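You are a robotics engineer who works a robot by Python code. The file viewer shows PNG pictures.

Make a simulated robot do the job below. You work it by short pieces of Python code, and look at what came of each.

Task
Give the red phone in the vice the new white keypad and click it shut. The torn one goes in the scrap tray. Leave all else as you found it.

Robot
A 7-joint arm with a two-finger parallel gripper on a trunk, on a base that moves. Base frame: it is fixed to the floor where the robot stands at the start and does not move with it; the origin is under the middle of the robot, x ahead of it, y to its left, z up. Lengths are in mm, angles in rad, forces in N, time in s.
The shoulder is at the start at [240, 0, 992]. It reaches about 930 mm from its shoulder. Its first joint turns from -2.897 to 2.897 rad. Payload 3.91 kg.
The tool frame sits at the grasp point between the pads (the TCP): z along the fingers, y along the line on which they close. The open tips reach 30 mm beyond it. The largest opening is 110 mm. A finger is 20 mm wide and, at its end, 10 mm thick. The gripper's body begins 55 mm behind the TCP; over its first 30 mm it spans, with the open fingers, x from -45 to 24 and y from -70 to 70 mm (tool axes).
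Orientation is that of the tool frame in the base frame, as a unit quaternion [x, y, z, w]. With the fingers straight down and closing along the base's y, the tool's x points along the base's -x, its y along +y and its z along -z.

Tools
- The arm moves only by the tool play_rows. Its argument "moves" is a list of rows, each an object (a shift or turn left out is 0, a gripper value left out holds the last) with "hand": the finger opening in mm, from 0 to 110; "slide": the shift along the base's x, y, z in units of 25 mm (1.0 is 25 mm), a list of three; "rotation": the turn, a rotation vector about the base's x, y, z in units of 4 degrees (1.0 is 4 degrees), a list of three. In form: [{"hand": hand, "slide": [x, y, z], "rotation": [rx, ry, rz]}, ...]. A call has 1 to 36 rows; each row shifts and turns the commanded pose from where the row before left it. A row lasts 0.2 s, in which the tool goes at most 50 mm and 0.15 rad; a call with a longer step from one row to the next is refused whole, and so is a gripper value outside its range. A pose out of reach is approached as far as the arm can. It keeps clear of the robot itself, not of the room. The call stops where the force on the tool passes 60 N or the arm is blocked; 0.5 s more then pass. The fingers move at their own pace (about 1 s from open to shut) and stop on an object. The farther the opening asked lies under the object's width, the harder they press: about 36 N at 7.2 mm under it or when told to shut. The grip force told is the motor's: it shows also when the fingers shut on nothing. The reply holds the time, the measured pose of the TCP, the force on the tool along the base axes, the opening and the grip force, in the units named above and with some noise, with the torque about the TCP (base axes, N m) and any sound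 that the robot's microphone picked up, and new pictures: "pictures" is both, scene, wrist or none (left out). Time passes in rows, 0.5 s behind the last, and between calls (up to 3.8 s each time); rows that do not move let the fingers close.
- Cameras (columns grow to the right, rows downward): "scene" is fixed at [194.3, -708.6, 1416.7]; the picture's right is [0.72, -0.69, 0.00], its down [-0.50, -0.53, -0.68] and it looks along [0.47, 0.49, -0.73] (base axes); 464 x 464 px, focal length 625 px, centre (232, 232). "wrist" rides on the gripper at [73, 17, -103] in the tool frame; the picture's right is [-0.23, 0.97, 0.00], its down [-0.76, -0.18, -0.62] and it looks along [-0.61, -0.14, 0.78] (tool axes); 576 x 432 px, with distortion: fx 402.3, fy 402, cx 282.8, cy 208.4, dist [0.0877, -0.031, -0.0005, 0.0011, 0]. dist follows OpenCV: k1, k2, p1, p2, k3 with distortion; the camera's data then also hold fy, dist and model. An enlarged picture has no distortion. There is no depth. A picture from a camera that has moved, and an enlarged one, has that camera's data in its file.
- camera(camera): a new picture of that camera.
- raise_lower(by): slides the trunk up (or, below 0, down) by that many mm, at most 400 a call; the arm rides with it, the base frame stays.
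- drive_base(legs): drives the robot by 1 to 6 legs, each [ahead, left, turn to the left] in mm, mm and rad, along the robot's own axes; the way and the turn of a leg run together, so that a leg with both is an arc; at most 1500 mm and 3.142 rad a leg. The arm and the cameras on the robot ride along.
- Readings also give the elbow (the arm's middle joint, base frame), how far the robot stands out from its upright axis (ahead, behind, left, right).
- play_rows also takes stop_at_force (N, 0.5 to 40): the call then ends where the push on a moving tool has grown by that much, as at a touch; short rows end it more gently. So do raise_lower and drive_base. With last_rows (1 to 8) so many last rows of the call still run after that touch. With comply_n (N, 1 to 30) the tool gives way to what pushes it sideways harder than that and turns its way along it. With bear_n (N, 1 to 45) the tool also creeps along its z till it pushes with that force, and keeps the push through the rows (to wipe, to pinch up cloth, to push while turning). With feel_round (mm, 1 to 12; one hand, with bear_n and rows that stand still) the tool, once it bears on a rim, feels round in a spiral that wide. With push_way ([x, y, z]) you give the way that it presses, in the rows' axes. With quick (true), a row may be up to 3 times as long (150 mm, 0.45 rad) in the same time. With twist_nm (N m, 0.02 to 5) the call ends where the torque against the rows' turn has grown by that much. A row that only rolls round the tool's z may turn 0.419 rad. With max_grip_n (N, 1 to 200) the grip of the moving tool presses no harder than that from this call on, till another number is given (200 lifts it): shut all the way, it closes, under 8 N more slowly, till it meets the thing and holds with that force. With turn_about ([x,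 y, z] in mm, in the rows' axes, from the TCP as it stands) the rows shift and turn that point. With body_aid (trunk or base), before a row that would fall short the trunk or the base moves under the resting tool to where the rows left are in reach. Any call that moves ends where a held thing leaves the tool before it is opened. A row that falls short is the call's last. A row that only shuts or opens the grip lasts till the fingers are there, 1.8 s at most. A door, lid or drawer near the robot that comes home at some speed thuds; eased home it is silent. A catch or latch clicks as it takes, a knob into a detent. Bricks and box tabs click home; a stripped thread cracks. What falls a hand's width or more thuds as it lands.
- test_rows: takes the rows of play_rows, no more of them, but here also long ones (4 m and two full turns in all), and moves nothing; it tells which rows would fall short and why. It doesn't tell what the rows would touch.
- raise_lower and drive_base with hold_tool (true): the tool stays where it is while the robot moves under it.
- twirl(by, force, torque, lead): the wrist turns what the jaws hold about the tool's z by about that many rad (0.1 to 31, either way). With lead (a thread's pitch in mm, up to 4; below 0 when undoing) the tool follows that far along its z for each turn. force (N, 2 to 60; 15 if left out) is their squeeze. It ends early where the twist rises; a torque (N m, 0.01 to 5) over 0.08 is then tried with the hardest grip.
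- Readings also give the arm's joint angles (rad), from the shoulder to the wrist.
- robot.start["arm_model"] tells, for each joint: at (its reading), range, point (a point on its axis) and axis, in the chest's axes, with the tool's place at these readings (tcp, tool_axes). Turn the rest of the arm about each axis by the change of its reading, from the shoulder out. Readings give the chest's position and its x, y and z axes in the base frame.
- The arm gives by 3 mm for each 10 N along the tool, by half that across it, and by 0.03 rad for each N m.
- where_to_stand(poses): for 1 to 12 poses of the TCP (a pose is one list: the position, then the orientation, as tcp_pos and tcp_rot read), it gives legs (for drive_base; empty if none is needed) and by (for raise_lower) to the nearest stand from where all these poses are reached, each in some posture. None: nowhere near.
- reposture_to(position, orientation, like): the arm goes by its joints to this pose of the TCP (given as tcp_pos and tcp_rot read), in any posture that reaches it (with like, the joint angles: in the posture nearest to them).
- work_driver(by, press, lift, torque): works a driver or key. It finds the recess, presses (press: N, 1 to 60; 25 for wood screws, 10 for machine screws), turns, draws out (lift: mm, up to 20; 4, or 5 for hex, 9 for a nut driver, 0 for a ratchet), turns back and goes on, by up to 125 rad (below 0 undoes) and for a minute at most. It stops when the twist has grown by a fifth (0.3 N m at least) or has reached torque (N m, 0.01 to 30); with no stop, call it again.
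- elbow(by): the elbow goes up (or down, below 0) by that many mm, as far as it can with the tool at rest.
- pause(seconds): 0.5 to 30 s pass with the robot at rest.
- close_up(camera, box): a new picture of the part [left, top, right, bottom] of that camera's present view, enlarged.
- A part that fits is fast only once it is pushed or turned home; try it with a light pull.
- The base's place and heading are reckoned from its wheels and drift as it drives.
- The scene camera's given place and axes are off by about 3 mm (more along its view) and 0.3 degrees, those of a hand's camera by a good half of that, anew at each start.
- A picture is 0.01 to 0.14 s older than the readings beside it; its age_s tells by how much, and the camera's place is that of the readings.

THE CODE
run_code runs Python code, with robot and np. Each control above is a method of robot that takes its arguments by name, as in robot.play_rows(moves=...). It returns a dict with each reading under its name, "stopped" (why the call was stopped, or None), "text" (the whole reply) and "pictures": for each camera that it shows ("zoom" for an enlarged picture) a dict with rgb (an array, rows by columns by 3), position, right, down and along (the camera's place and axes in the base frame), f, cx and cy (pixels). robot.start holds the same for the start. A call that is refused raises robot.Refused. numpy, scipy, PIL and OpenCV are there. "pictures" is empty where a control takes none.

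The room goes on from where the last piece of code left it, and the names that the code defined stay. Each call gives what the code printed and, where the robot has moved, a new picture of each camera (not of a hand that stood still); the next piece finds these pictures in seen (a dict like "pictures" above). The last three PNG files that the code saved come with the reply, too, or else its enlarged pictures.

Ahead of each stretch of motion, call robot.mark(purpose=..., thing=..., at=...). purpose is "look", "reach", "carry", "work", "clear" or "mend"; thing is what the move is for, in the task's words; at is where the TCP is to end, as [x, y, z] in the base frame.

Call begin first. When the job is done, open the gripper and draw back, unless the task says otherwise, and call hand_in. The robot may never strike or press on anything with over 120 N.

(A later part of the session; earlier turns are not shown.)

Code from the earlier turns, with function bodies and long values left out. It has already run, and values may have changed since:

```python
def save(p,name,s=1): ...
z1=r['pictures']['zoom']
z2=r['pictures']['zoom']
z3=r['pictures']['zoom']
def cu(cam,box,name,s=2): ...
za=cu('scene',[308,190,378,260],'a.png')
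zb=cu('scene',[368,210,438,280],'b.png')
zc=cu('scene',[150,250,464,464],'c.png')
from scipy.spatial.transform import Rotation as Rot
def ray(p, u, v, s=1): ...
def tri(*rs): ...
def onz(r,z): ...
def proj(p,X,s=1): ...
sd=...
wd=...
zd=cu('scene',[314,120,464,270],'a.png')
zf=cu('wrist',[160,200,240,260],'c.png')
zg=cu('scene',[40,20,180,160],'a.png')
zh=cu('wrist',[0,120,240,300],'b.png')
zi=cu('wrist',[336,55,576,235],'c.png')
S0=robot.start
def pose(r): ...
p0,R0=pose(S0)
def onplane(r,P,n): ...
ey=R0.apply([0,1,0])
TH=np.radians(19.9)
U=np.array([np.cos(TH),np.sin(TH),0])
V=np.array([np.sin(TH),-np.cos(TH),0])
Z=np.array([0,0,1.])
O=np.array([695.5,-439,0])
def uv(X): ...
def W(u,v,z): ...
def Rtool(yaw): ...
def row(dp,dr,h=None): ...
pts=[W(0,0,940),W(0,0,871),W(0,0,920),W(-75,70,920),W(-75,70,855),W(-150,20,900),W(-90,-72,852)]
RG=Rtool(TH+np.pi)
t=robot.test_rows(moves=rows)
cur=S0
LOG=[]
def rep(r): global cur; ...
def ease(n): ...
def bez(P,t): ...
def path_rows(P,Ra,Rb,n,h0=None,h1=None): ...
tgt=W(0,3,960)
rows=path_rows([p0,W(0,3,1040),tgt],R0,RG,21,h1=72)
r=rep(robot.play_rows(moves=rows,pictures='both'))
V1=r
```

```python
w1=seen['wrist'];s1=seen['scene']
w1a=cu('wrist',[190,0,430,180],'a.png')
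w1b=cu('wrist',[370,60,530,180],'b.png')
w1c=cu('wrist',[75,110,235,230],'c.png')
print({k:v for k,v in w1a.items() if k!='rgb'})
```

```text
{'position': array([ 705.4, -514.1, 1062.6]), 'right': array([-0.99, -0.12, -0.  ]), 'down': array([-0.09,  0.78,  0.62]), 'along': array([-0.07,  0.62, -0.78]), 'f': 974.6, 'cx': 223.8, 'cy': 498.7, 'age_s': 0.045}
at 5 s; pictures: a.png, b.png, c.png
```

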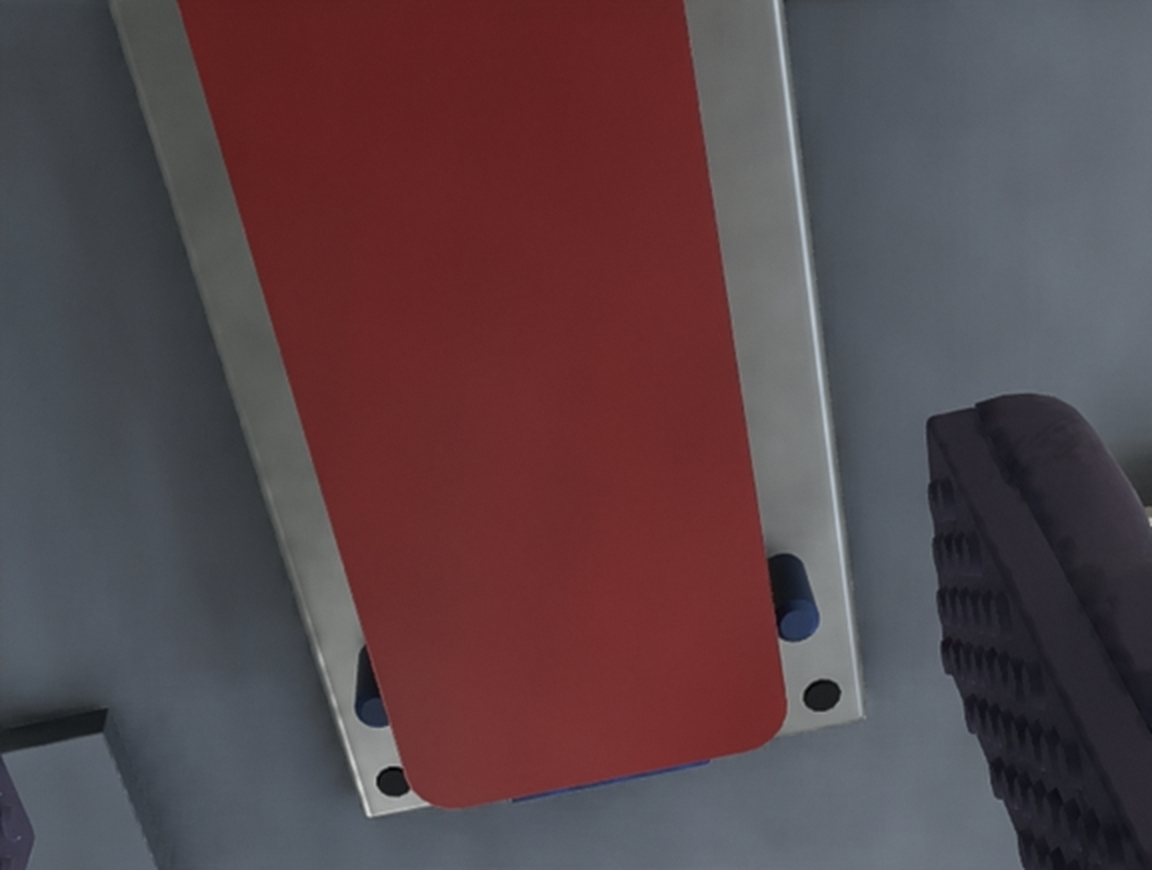

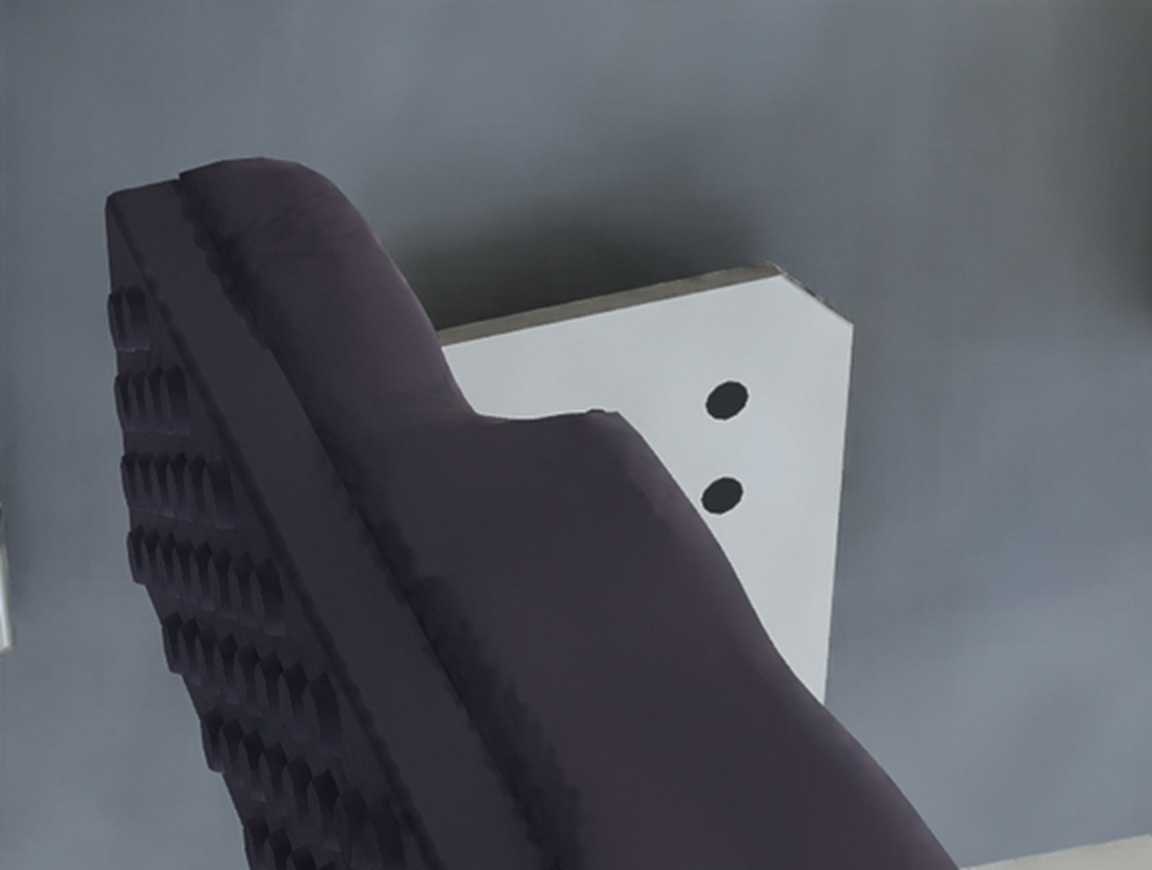

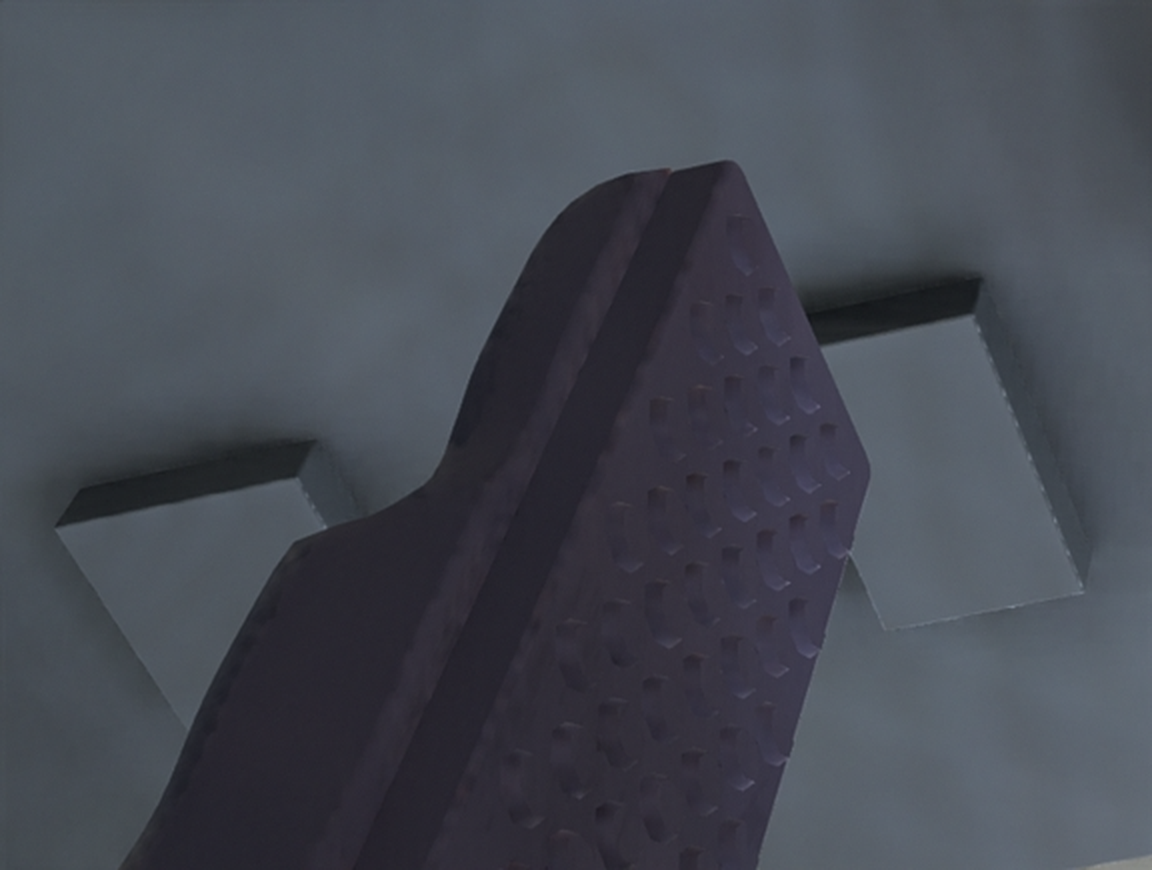

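```python
s1a=cu('scene',[345,135,425,215],'a.png')
w1d=cu('wrist',[0,0,160,120],'b.png')
s1b=cu('scene',[315,175,425,285],'c.png')
```

```text
at 5 s; pictures: a.png, b.png, c.png
```

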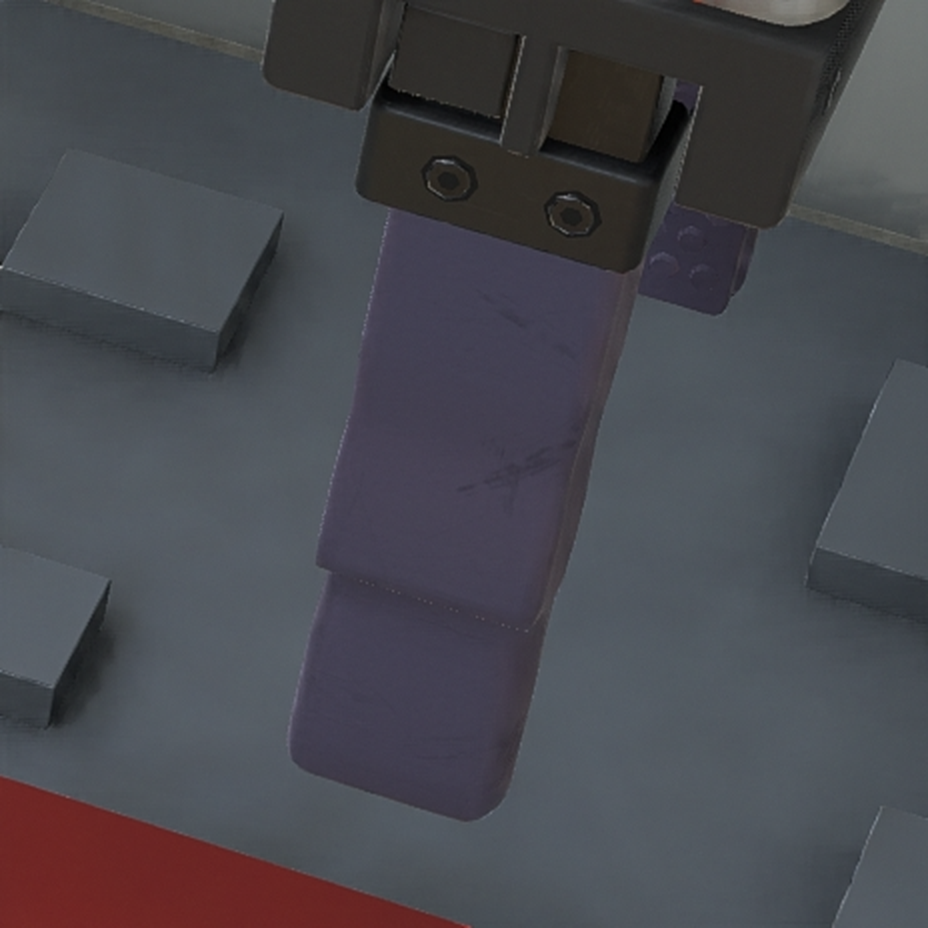

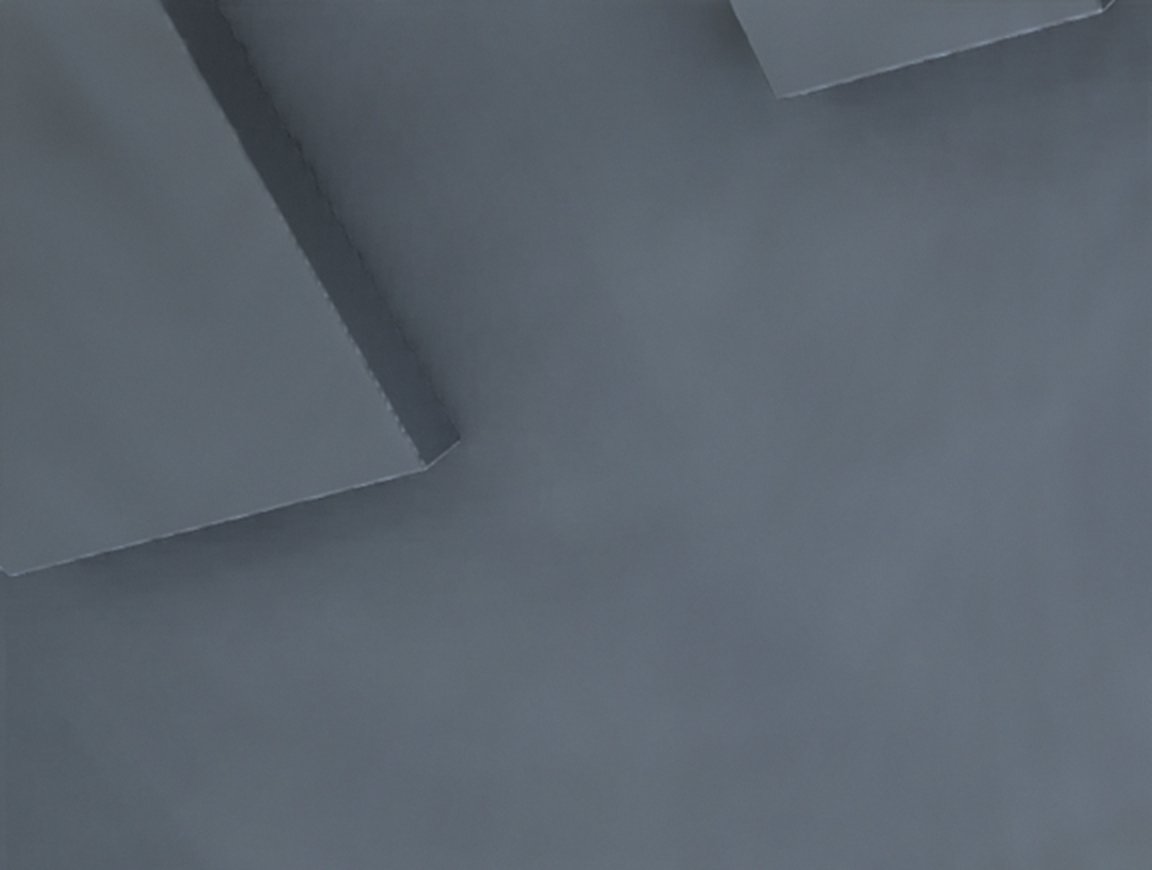

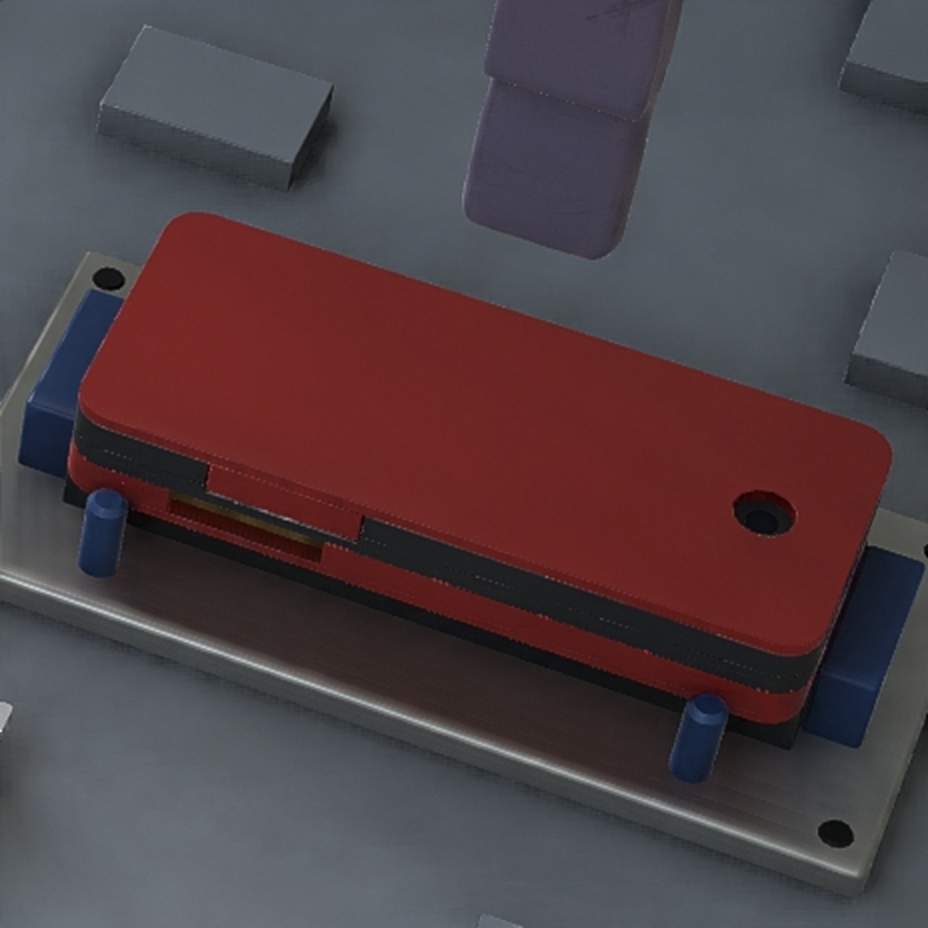

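```python
from scipy.optimize import least_squares
OBS=[] # (pic, camkind, viewid, name, px)
def add(pic,kind,vid,d):
    for n,px in d.items(): OBS.append((pic,kind,vid,n,np.array(px,float)))
add(z2,'s',None,{f'd{i}':p for i,p in enumerate(sd)})
add(z3,'w',0,{f'd{i}':p for i,p in enumerate(wd)})
add(z2,'s',None,{'k1':(316,249),'k2':(157,518),'k3':(715,391),'k4':(591,630),'k5':(514,651)})
add(z3,'w',0,{'k1':(634,252),'k2':(482,86),'k3':(454,358)})
add(w1b,'w',1,{'d11':(727,400),'d10':(722,495.5),'k4':(782,276),'k5':(853,325)})
add(z1,'s',None,{'h1':(101,422),'h2':(203,235),'cam':(684,406),'pin1':(201,397),'pin2':(642,547),'h3':(736,641.5),'h4':(813.5,435.5)})
add(za,'s',None,{'h1':(46,639),'h2':(263.5,239.5),'pin1':(261,585)})
add(zb,'s',None,{'h3':(611,846),'h4':(776,404),'pin2':(410,641),'cam':(499,342)})
add(z3,'w',0,{'h1':(647,412),'h2':(829,597),'cam':(332,797),'pin2':(250,682)})
add(zf,'w',0,{'h1':(632,87.5),'h2':(1117,578.5),'pin1':(432,339)})
add(w1a,'w',1,{'h1':(822,695),'h2':(394,781),'pin1':(797,626),'pin3':(375,712)})
add(s1b,'s',None,{'E1':(146,25),'E2':(333,82),'E3':(292,162),'E4':(101,106)})
add(w1c,'w',1,{'E1':(886,630),'E3':(974,315),'E4':(1083,592),'E3b':(981,277),'F2':(56,527),'F3':(299,477),'F3b':(315,441)})
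add(s1a,'s',None,{'E3':(53,686),'E3b':(48,725),'E2':(110,580),'F2':(284,213),'F3':(219,333),'F3b':(214,371),'D1':(897,361),'D4':(816,547),'C1':(884,806)})
add(w1d,'w',1,{'D1':(10,576),'D4':(427,467),'C1':(778,98),'C4':(1102,11)})
add(zd,'s',None,{'C4':(628,599)})
FO=[] # finger obs: pic, kind, vid, reading, sx, sy, px
def addf(pic,kind,vid,r,L):
    for sx,sy,px in L: FO.append((pic,kind,vid,r,sx,sy,np.array(px,float)))
addf(zh,'w',0,S0,[(1,-1,(605,108)),(-1,-1,(716,308))]);addf(zi,'w',0,S0,[(1,1,(521,92)),(-1,1,(518,350))])
addf(w1c,'w',1,V1,[(1,-1,(736,157)),(-1,-1,(872,468))]);addf(w1b,'w',1,V1,[(1,1,(105,193))])
addf(zg,'s',0,S0,[(1,1,(224,498)),(-1,1,(329,447))]);addf(s1a,'s',1,V1,[(1,-1,(724,318))])
def camR(p):
    M=np.stack([p['right'],p['down'],p['along']],1);u,_,vt=np.linalg.svd(M);return u@vt
def corr(p,c,e=None):
    M=camR(p);q=dict(p);pos=np.array(p['position'])+M@c[:3];M=M@Rot.from_rotvec(c[3:6]/1000).as_matrix()
    if e is not None: pos=pos+e[:3];M=Rot.from_rotvec(e[3:]/1000).as_matrix()@M
    q.update(position=pos,right=M[:,0],down=M[:,1],along=M[:,2]);return q
# camera in tool frame, from the pictures' data
for r_,p_ in [(S0,S0['pictures']['wrist']),(S0,z3),(S0,zh),(V1,V1['pictures']['wrist']),(V1,w1a),(V1,w1d)]:
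    p,R=pose(r_);print(R.inv().apply(p_['position']-p),np.round((R.inv()*Rot.from_matrix(camR(p_))).as_rotvec()*1000,1),p_['position'])
```

```text
[  72.69   17.5  -103.85] [-478.9 -600.  1723.5] [ 388.  -238.7 1174.5]
[  72.69   17.5  -103.85] [-478.9 -600.  1723.5] [ 388.  -238.7 1174.5]
[  72.69   17.5  -103.85] [-478.9 -600.  1723.5] [ 388.  -238.7 1174.5]
[  71.33   16.51 -102.7 ] [-478.2 -603.8 1722.2] [ 705.4 -514.1 1062.6]
[  71.33   16.51 -102.7 ] [-478.2 -603.8 1722.2] [ 705.4 -514.1 1062.6]
[  71.33   16.51 -102.7 ] [-478.2 -603.8 1722.2] [ 705.4 -514.1 1062.6]
at 5 s; pictures: none, as the robot has not moved
```

```python
Rs=Rot.from_matrix(np.array(S0['arm_model']['tool_axes']).T)
RCT=Rs.inv()*Rot.from_matrix(camR(z3));PCT=np.array([73.2,17.45,-102.8])
def tpose(pic):
    R=Rot.from_matrix(camR(pic))*RCT.inv();return np.array(pic['position'])-R.apply(PCT),R
TP={0:tpose(z3),1:tpose(w1a)};WID={0:110.,1:71.9}
print(uv(TP[1][0]),np.degrees((TP[1][1]*RG.inv()).as_rotvec()))
def BA(verbose=True,flat=()):
    global CS,CW,PT,FG,EV
    names=sorted({o[3] for o in OBS if len({(x[1],x[2]) for x in OBS if x[3]==o[3]})>1})
    ob=[o for o in OBS if o[3] in names];vids=sorted(TP)
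    X0=[tri(*[ray(o[0],*o[4],2) for o in ob if o[3]==n])[0] for n in names]
    x0=np.r_[np.zeros(12),[10,0.3,30],np.zeros(6*len(vids)),np.ravel(X0)]
    def un(x):
        return x[:6],x[6:12],x[12:15],dict(zip(vids,x[15:15+6*len(vids)].reshape(-1,6))),dict(zip(names,x[15+6*len(vids):].reshape(-1,3)))
    def res(x,show=False):
        cs,cw,fg,ev,pt=un(x);out=[cs/[3,3,5,5,5,5],cw/[1.8,1.8,3,3,3,3],(fg-[10,0.3,30])/[.4,.4,.4]]
        for v in vids: out.append(ev[v]/[.15,.15,.15,.4,.4,.4])
        for pic,k,v,n,px in ob:
            q=corr(pic,cs) if k=='s' else corr(pic,cw,ev[v]);d=proj(q,pt[n],2)[0]-px
            out.append(d/1.5)
            if show and np.abs(d).max()>2.5:print(n,k,v,d)
        for pic,k,v,r,sx,sy,px in FO:
            p,R=TP[v];X=p+R.apply([sx*fg[0],sy*(WID[v]/2+fg[1]),fg[2]])
            q=corr(pic,cs) if k=='s' else corr(pic,cw);d=proj(q,X,2)[0]-px
            out.append(d/4)
            if show and np.abs(d).max()>4:print('finger',k,v,sx,sy,d)
        for g in flat:
            zz=np.array([pt[n][2] for n in g if n in pt]);out.append((zz-zz.mean())/0.15)
        return np.concatenate(out)
    s=least_squares(res,x0,loss='soft_l1');CS,CW,FG,EV,PT=un(s.x)
    cov=np.sqrt(np.diag(np.linalg.inv(s.jac.T@s.jac)))
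    if verbose:
        res(s.x,True);print('cost',s.cost,len(s.fun)-len(x0));print('CS',CS,cov[:6]);print('CW',CW,cov[6:12]);print('FG',FG,EV)
        sdp=un(cov)[4]
        for n in names: print(n,uv(PT[n]),sdp[n])
FLAT=[[f'd{i}' for i in range(12)],['h1','h2','h3','h4'],['E1','E3','E4','F2','F3','D1','D4','C1','C4'],['pin1','pin2','pin3'],['k1','k2','k3','k4','k5']]
BA(flat=FLAT)
```

```text
[  1.72   1.32 959.51] [-0.19 -0.3  -0.11]
E4 s None [ 0.56 -3.68]
C4 s None [ 3.19 -0.68]
cost 18.376974373215276 109
CS [-2.32 -2.69  5.94 -1.65 -1.31 -0.84] [1.68 1.28 1.37 1.72 2.13 1.28]
CW [-1.29  2.84  2.16 -1.21  4.2  -3.16] [0.23 0.36 0.91 1.23 1.   1.64]
FG [ 9.84  0.9  30.03] {0: array([ 0.02,  0.04, -0.04,  0.09,  0.07,  0.14]), 1: array([-0.02, -0.  ,  0.06,  0.1 ,  0.02, -0.02])}
C1 [ 87.55  37.85 828.53] [0.4  0.4  0.81]
C4 [ 62.03  37.92 828.49] [0.35 0.4  0.82]
D1 [165.1   18.88 828.52] [0.56 0.47 0.82]
D4 [127.48  19.21 828.51] [0.46 0.42 0.82]
E1 [ 84.17 -86.6  828.54] [0.29 0.4  0.81]
E3 [ 63.69 -54.17 828.57] [0.28 0.36 0.8 ]
E3b [ 63.74 -53.82 822.37] [0.29 0.4  0.86]
E4 [ 63.49 -86.55 828.47] [0.28 0.39 0.81]
F2 [158.47 -56.85 828.52] [0.45 0.47 0.82]
F3 [132.74 -56.8  828.54] [0.4  0.43 0.82]
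F3b [133.02 -56.56 822.42] [0.45 0.51 0.94]
cam [ -3.18  36.98 854.56] [0.46 0.4  0.81]
d0 [-77.94 -88.85 833.45] [0.29 0.34 0.66]
d1 [-77.87 -79.82 833.46] [0.29 0.35 0.66]
d10 [-99.71 -70.53 833.45] [0.28 0.35 0.66]
d11 [-99.67 -61.42 833.45] [0.29 0.35 0.66]
d2 [-77.8  -70.73 833.45] [0.3  0.35 0.67]
d3 [-77.76 -61.61 833.45] [0.31 0.36 0.67]
d4 [-88.91 -88.73 833.44] [0.29 0.35 0.66]
d5 [-88.88 -79.72 833.45] [0.3  0.36 0.66]
d6 [-88.82 -70.6  833.46] [0.3  0.36 0.67]
d7 [-88.7  -61.53 833.48] [0.31 0.37 0.67]
d8 [-99.9  -88.72 833.44] [0.3  0.36 0.66]
d9 [-99.85 -79.66 833.48] [0.31 0.37 0.67]
h1 [-34.13 -70.85 827.83] [0.22 0.3  0.68]
h2 [ 26.42 -71.32 827.83] [0.24 0.28 0.69]
k1 [-68.04 -96.9  833.17] [0.29 0.33 0.67]
k2 [-109.77  -96.87  833.15] [0.31 0.37 0.67]
k3 [-67.7  -51.38 833.14] [0.32 0.36 0.67]
k4 [-103.52  -51.1   833.21] [0.31 0.37 0.66]
k5 [-109.55  -56.97  833.17] [0.31 0.36 0.66]
pin1 [-31.08 -51.71 841.83] [0.24 0.31 0.69]
pin2 [-30.33  39.01 841.77] [0.4  0.4  0.72]
at 5 s; pictures: none, as the robot has not moved
```

```python
for i in range(4):
    r=robot.camera(camera='wrist');print(r['text'],list(r.keys()),r['pictures']['wrist']['position'],r['pictures']['wrist']['along']*1000)
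for i in range(3):
    r=rep(robot.pause(seconds=0.5));print(r['joint angles'],r['chest position'],r['robot x, y, heading'])
    print(robot.camera(camera='wrist')['pictures']['wrist']['position'])
AM=S0['arm_model']
def FK(r):
    q=np.array(r['joint angles'])-AM['at'];p=np.array(AM['tcp']);R=Rs
    for i in range(6,-1,-1):
        a=np.array(AM['axis'][i]);Q=Rot.from_rotvec(a/np.linalg.norm(a)*q[i]);c=np.array(AM['point'][i]);p=c+Q.apply(p-c);R=Q*R
    return p+np.array([140,0,991.5]),R
for r in LOG: p,R=FK(r);print(uv(p),np.degrees((R*RG.inv()).as_rotvec()))
```

```text
taken ['stopped', 'text', 'taken', 'pictures'] [ 705.4 -514.1 1062.6] [ -70.5  616.5 -784.1]
taken ['stopped', 'text', 'taken', 'pictures'] [ 705.4 -514.1 1062.6] [ -70.5  616.5 -784.1]
taken ['stopped', 'text', 'taken', 'pictures'] [ 705.4 -514.1 1062.6] [ -70.5  616.5 -784.1]
taken ['stopped', 'text', 'taken', 'pictures'] [ 705.4 -514.1 1062.6] [ -70.5  616.5 -784.1]
t 5.1 uvz [  0.4    3.02 959.7 ] rot err deg [-0.23 -0.12 -0.11] F [0.1, -0.2, 0.0] T [0.0, 0.02, -0.05] w 71.8 0.0 stop None
   mean force [-0.02, -0.3, -0.02]
[0.225, 1.915, 1.63, 1.047, 1.243, 1.689, -0.056] [140.3, -0.0, 990.7] [0.7, -0.4, 0.003]
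[ 705.3 -514.  1062.7]
t 5.6 uvz [  0.4    3.02 959.7 ] rot err deg [-0.23 -0.12 -0.11] F [0.1, 0.4, 1.3] T [-0.02, -0.03, -0.02] w 71.8 0.0 stop None
   mean force [0.19, 0.11, -0.09]
[0.225, 1.915, 1.63, 1.047, 1.243, 1.689, -0.056] [140.3, -0.0, 990.7] [0.7, -0.4, 0.003]
[ 705.3 -514.  1062.7]
t 6.1 uvz [  0.4    3.02 959.7 ] rot err deg [-0.23 -0.12 -0.11] F [0.0, -0.3, -0.4] T [0.02, 0.01, 0.0] w 71.8 0.0 stop None
   mean force [0.3, 0.07, -0.35]
[0.225, 1.915, 1.63, 1.047, 1.243, 1.689, -0.056] [140.3, -0.0, 990.7] [0.7, -0.4, 0.003]
[ 705.3 -514.  1062.7]
[  0.23   3.76 960.77] [-0.19 -0.09 -0.13]
[  0.24   3.56 960.77] [-0.13 -0.07 -0.13]
[  0.24   3.56 960.77] [-0.13 -0.07 -0.13]
[  0.24   3.56 960.77] [-0.13 -0.07 -0.13]
at 6 s; pictures: scene, wrist
```

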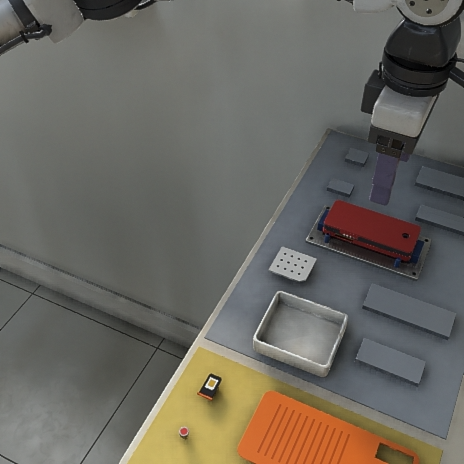

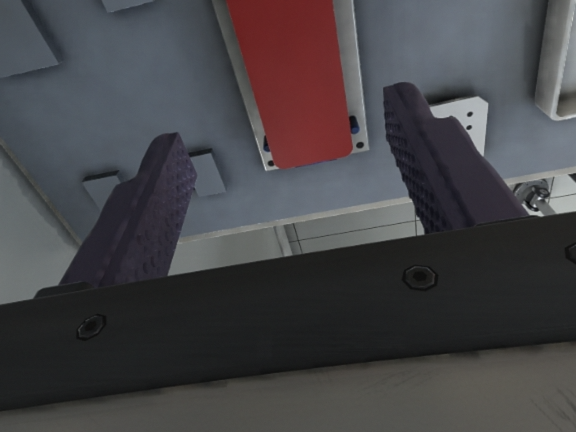

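```python
def C(p):
    return corr(p,CS) if abs(p['position'][2]-1416.7)<1 else corr(p,CW)
def R2(p,px): return ray(C(p),*px,2)
from scipy.ndimage import map_coordinates, gaussian_filter1d
def edge(pic,A,B,n=15,w=5,f=None,sign=0):
    # A,B in 2x pixels; subpixel edge points near the line
    im=pic['rgb'].astype(float); g=f(im) if f else im.mean(2)
    A=(np.array(A,float)+.5)/2-.5;B=(np.array(B,float)+.5)/2-.5;d=(B-A)/np.linalg.norm(B-A);nn=np.array([-d[1],d[0]]);out=[]
    s=np.arange(-w,w+.01,.1)
    for t in np.linspace(0,1,n):
        P=A+(B-A)*t;pr=0
        for k in (-2,-1,0,1,2):
            Q=P+k*d+s[:,None]*nn;pr=pr+map_coordinates(g,[Q[:,1],Q[:,0]],order=1,mode='nearest')
        gr=gaussian_filter1d(pr,6,order=1);gr=np.abs(gr) if sign==0 else gr*sign
        out.append((P+s[np.argmax(gr)]*nn+.5)*2-.5)
    return np.array(out)
red=lambda im: im[...,0]-im[...,1]
ZT=854.6
def ln(pic,A,B,z,**k):
    E=np.array([uv(onz(R2(pic,p),z)) for p in edge(pic,A,B,**k)])
    if np.ptp(E[:,1])>np.ptp(E[:,0]):
        c=np.polyfit(E[:,1],E[:,0],1);return 'u=%.2f at v=%.1f slope %.2f deg rms %.2f'%(E[:,0].mean(),E[:,1].mean(),np.degrees(c[0]),np.std(E[:,0]-np.polyval(c,E[:,1])))
    c=np.polyfit(E[:,0],E[:,1],1);return 'v=%.2f at u=%.1f slope %.2f deg rms %.2f'%(E[:,1].mean(),E[:,0].mean(),-np.degrees(c[0]),np.std(E[:,1]-np.polyval(c,E[:,0])))
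for z in (854.0,855.0):
    print(z)
    print('w1',ln(w1a,(181,10),(402,760),z,f=red),ln(w1a,(686,10),(785,680),z,f=red),ln(w1a,(480,805),(745,752),z,f=red),sep='\n  ')
    print('s',ln(s1b,(230,218),(850,418),z,f=red),ln(s1b,(163,230),(86,385),z,f=red),sep='\n  ')
    print('w0',ln(z3,(730,710),(620,760),z,f=red),ln(z3,(228,775),(275,812),z,f=red),sep='\n  ')
for u_ in (-27.5,):
  for n,pic,px in [('tab tl',za,(421,530)),('tab bl',za,(418,574)),('tab tr',za,(664,613)),('tab br',za,(657,651)),('notch tl',za,(359,571)),('notch bl',za,(356,603)),('notch tr',za,(602,654)),('notch br',za,(597,684)),('cover low',zb,(200,461)),('seam',zb,(200,522)),('shell low',zb,(200,572)),('dots',zb,(235,506)),
   ('w tab tl',zf,(306,531)),('w tab bl',zf,(316,483)),('w tab tr',zf,(74,656)),('w tab br',zf,(88,605)),('w notch tl',zf,(375,431)),('w notch bl',zf,(381,400)),('w notch tr',zf,(141,557)),('w notch br',zf,(152,520))]:
    print(n,uv(onplane(R2(pic,px),W(u_,0,0),U)))
```

```text
854.0
w1
  u=20.75 at v=-5.4 slope 0.47 deg rms 0.03
  u=-27.24 at v=-11.4 slope 0.51 deg rms 0.03
  v=-60.98 at u=-4.9 slope 0.46 deg rms 0.03
s
  u=21.00 at v=-4.3 slope 0.44 deg rms 0.02
  v=-60.94 at u=-4.3 slope 0.40 deg rms 0.05
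w0
  u=20.73 at v=-37.3 slope 0.22 deg rms 0.03
  v=51.53 at u=-13.0 slope 0.47 deg rms 0.02
855.0
w1
  u=20.58 at v=-5.1 slope 0.47 deg rms 0.03
  u=-27.18 at v=-11.0 slope 0.51 deg rms 0.03
  v=-60.34 at u=-5.0 slope 0.46 deg rms 0.03
s
  u=19.96 at v=-4.2 slope 0.44 deg rms 0.02
  v=-60.70 at u=-5.3 slope 0.40 deg rms 0.05
w0
  u=19.99 at v=-38.1 slope 0.22 deg rms 0.03
  v=50.46 at u=-13.7 slope 0.47 deg rms 0.02
tab tl [-27.5  -38.54 852.19]
tab bl [-27.5  -38.07 846.4 ]
tab tr [-27.5  -14.93 852.24]
tab br [-27.5  -14.81 847.1 ]
notch tl [-27.5  -43.62 844.15]
notch bl [-27.5  -43.37 839.84]
notch tr [-27.5  -19.73 844.28]
notch br [-27.5  -19.61 840.18]
cover low [-27.5   16.57 852.31]
seam [-27.5   17.97 844.63]
shell low [-27.5   19.13 838.26]
dots [-27.5   20.62 848.18]
w tab tl [-27.5  -38.45 852.16]
w tab bl [-27.5  -38.03 846.57]
w tab tr [-27.5  -15.23 852.49]
w tab br [-27.5  -14.93 846.69]
w notch tl [-27.5  -43.23 843.84]
w notch bl [-27.5  -42.93 840.11]
w notch tr [-27.5  -19.62 844.01]
w notch br [-27.5  -19.54 839.76]
at 6 s; pictures: none, as the robot has not moved
```

```python
O=W(-3.2,-4.8,0);TH=np.radians(20.37)
U=np.array([np.cos(TH),np.sin(TH),0]);V=np.array([np.sin(TH),-np.cos(TH),0]);RG=Rtool(TH+np.pi)
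def now():
    return tpose(robot.camera(camera='wrist')['pictures']['wrist'])
def vec(F): F=np.array(F,float);return np.array([F@U,F@V,F[2]])
def rep(r):
    global cur
    cur=r;LOG.append(r);p,R=pose(r);pc,Rc=now()
    print('t',r['t'],'read',uv(p),'cam',uv(pc),'rot',vec(np.degrees((Rc*RG.inv()).as_rotvec())),'F',vec(r['force']),'T',vec(r['ft_torque']),'w',r['grip_width'],r['gripper_force'],'stop',r['stopped'])
    for k in r:
        if k not in S0 and not k.startswith('joints allow'): print('   ',k,vec(r[k]) if k=='mean force' else r[k])
    return r
pc,Rc=now()
tgt=W(0,2,875.8)
robot.mark(purpose='reach',thing='red phone body',at=tgt.tolist())
r=rep(robot.play_rows(moves=path_rows([pc,W(0,2,920),tgt],Rc,RG,9,h1=60)))
V2=r
w2a=cu('wrist',[130,0,430,225],'a.png')
s2a=cu('scene',[325,195,405,275],'b.png')
```

```text
t 8.1 read [ -1.3    3.92 877.2 ] cam [ -0.17   2.72 876.14] rot [ 0.21 -0.08 -0.1 ] F [0.18 0.39 0.4 ] T [-0.01 -0.   -0.01] w 59.7 0.1 stop None
at 8 s; pictures: scene, wrist, a.png, b.png
```

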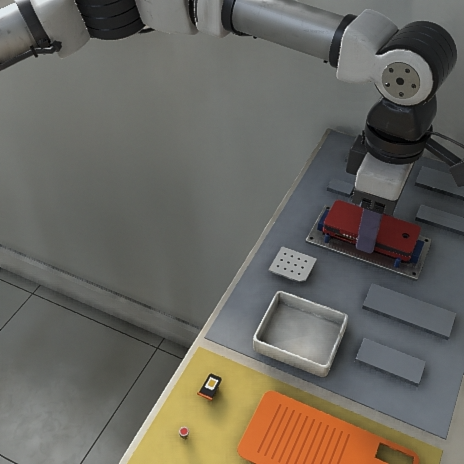

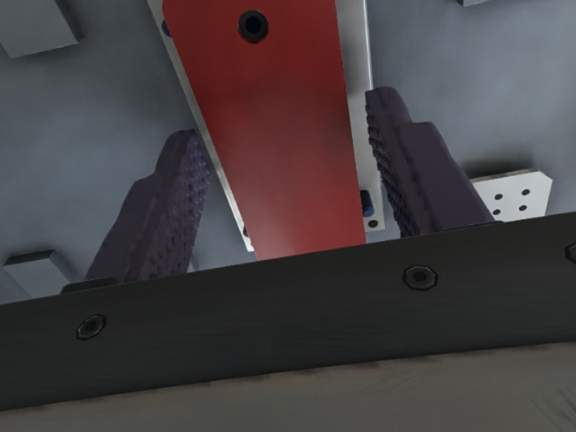

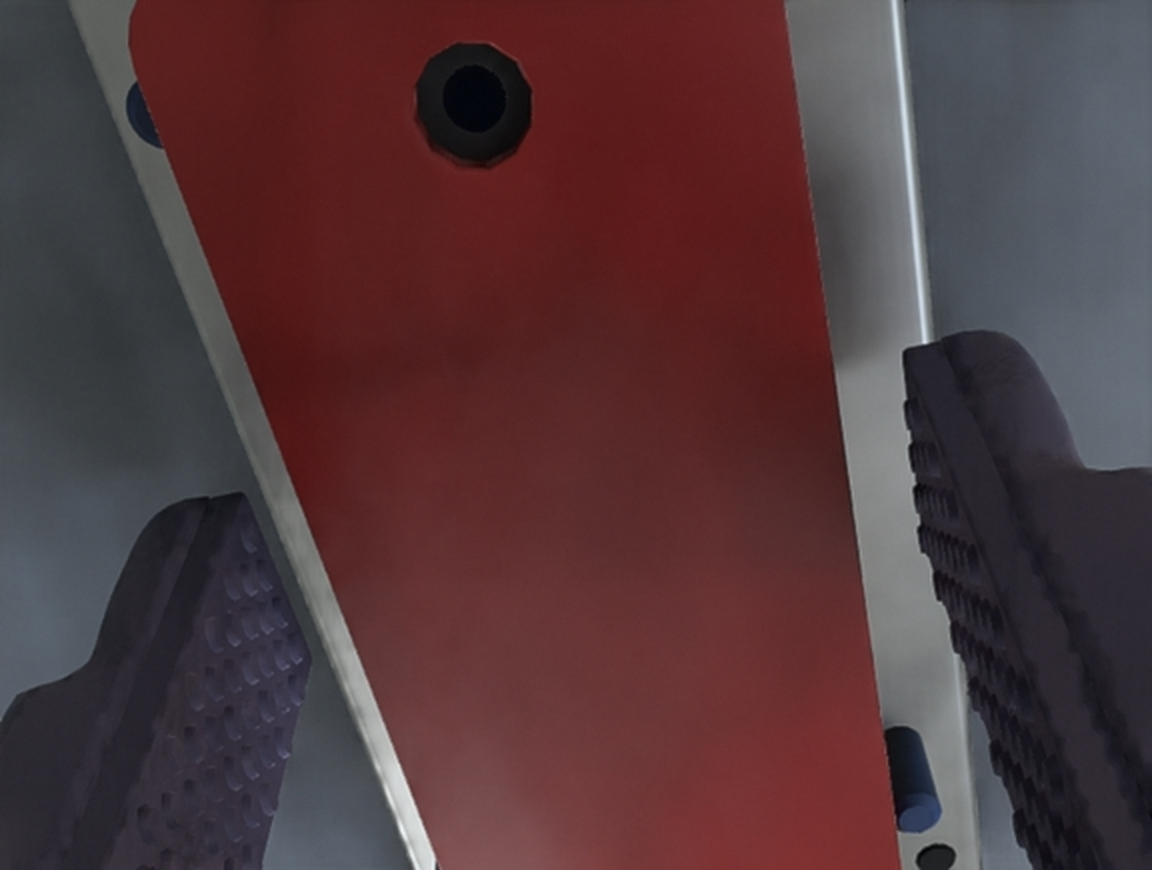

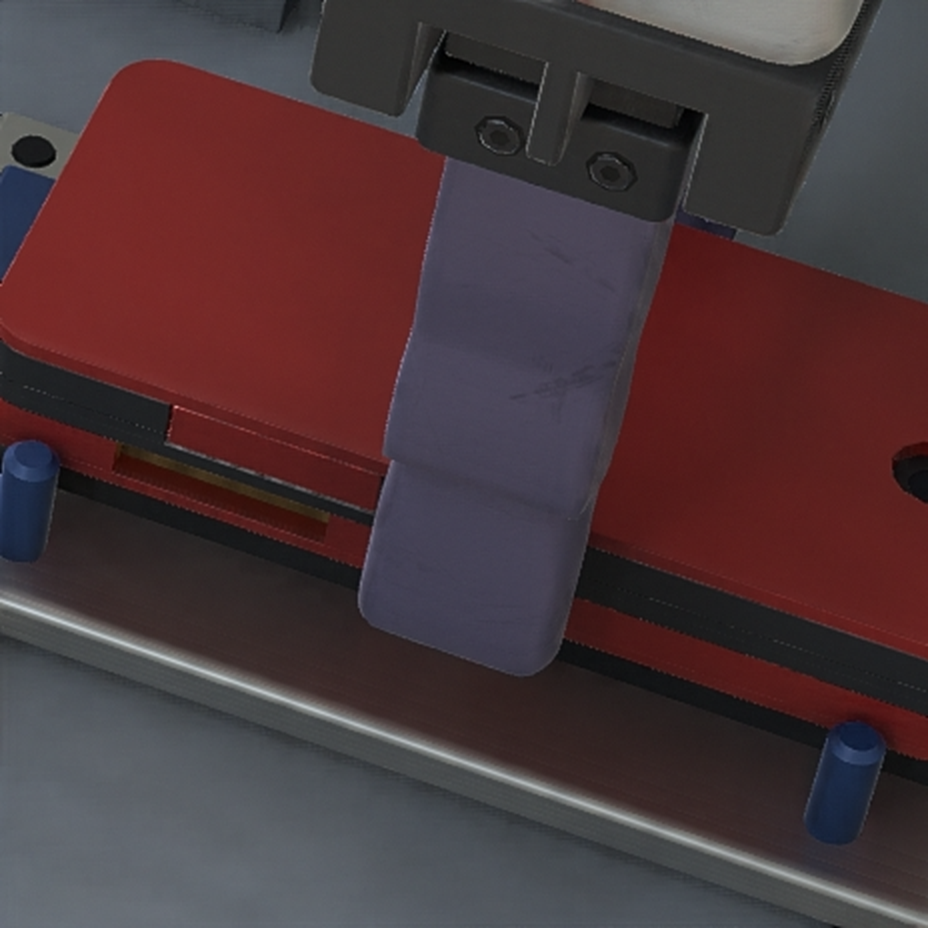

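```python
for z in (853.5,854.1,854.7):
    print(z,ln(w2a,(140,90),(432,860),z,f=red),ln(w2a,(787,10),(897,860),z,f=red),uv(onz(R2(w2a,(473,107)),z)),uv(PT['cam']),sep='\n  ')
print(proj(C(w2a),PT['h1'],2),proj(C(w2a),PT['pin1'],2))
w2b=cu('wrist',[445,150,565,240],'a.png')
w2c=cu('wrist',[0,0,120,90],'b.png')
w2d=cu('wrist',[320,170,416,242],'c.png')
print(proj(C(w2b),[PT[n] for n in ('d11','d10','d7','d6','k4','k5')],2))
```

```text
853.5
  u=23.65 at v=13.8 slope -0.01 deg rms 0.02
  u=-24.37 at v=6.1 slope -0.04 deg rms 0.05
  [ -0.37  42.24 853.5 ]
  [ -0.32  41.78 854.56]
854.1
  u=23.46 at v=14.1 slope -0.01 deg rms 0.02
  u=-24.32 at v=6.4 slope -0.04 deg rms 0.05
  [ -0.44  42.38 854.1 ]
  [ -0.32  41.78 854.56]
854.7
  u=23.27 at v=14.4 slope -0.01 deg rms 0.02
  u=-24.28 at v=6.8 slope -0.04 deg rms 0.05
  [ -0.51  42.53 854.7 ]
  [ -0.32  41.78 854.56]
[[934.34 864.45]] [[916.26 826.75]]
[[ 768.26  424.41]
 [ 741.48  573.84]
 [ 520.15  467.94]
 [ 502.65  613.85]
 [ 890.16  224.78]
 [1009.6   305.51]]
at 8 s; pictures: a.png, b.png, c.png
```

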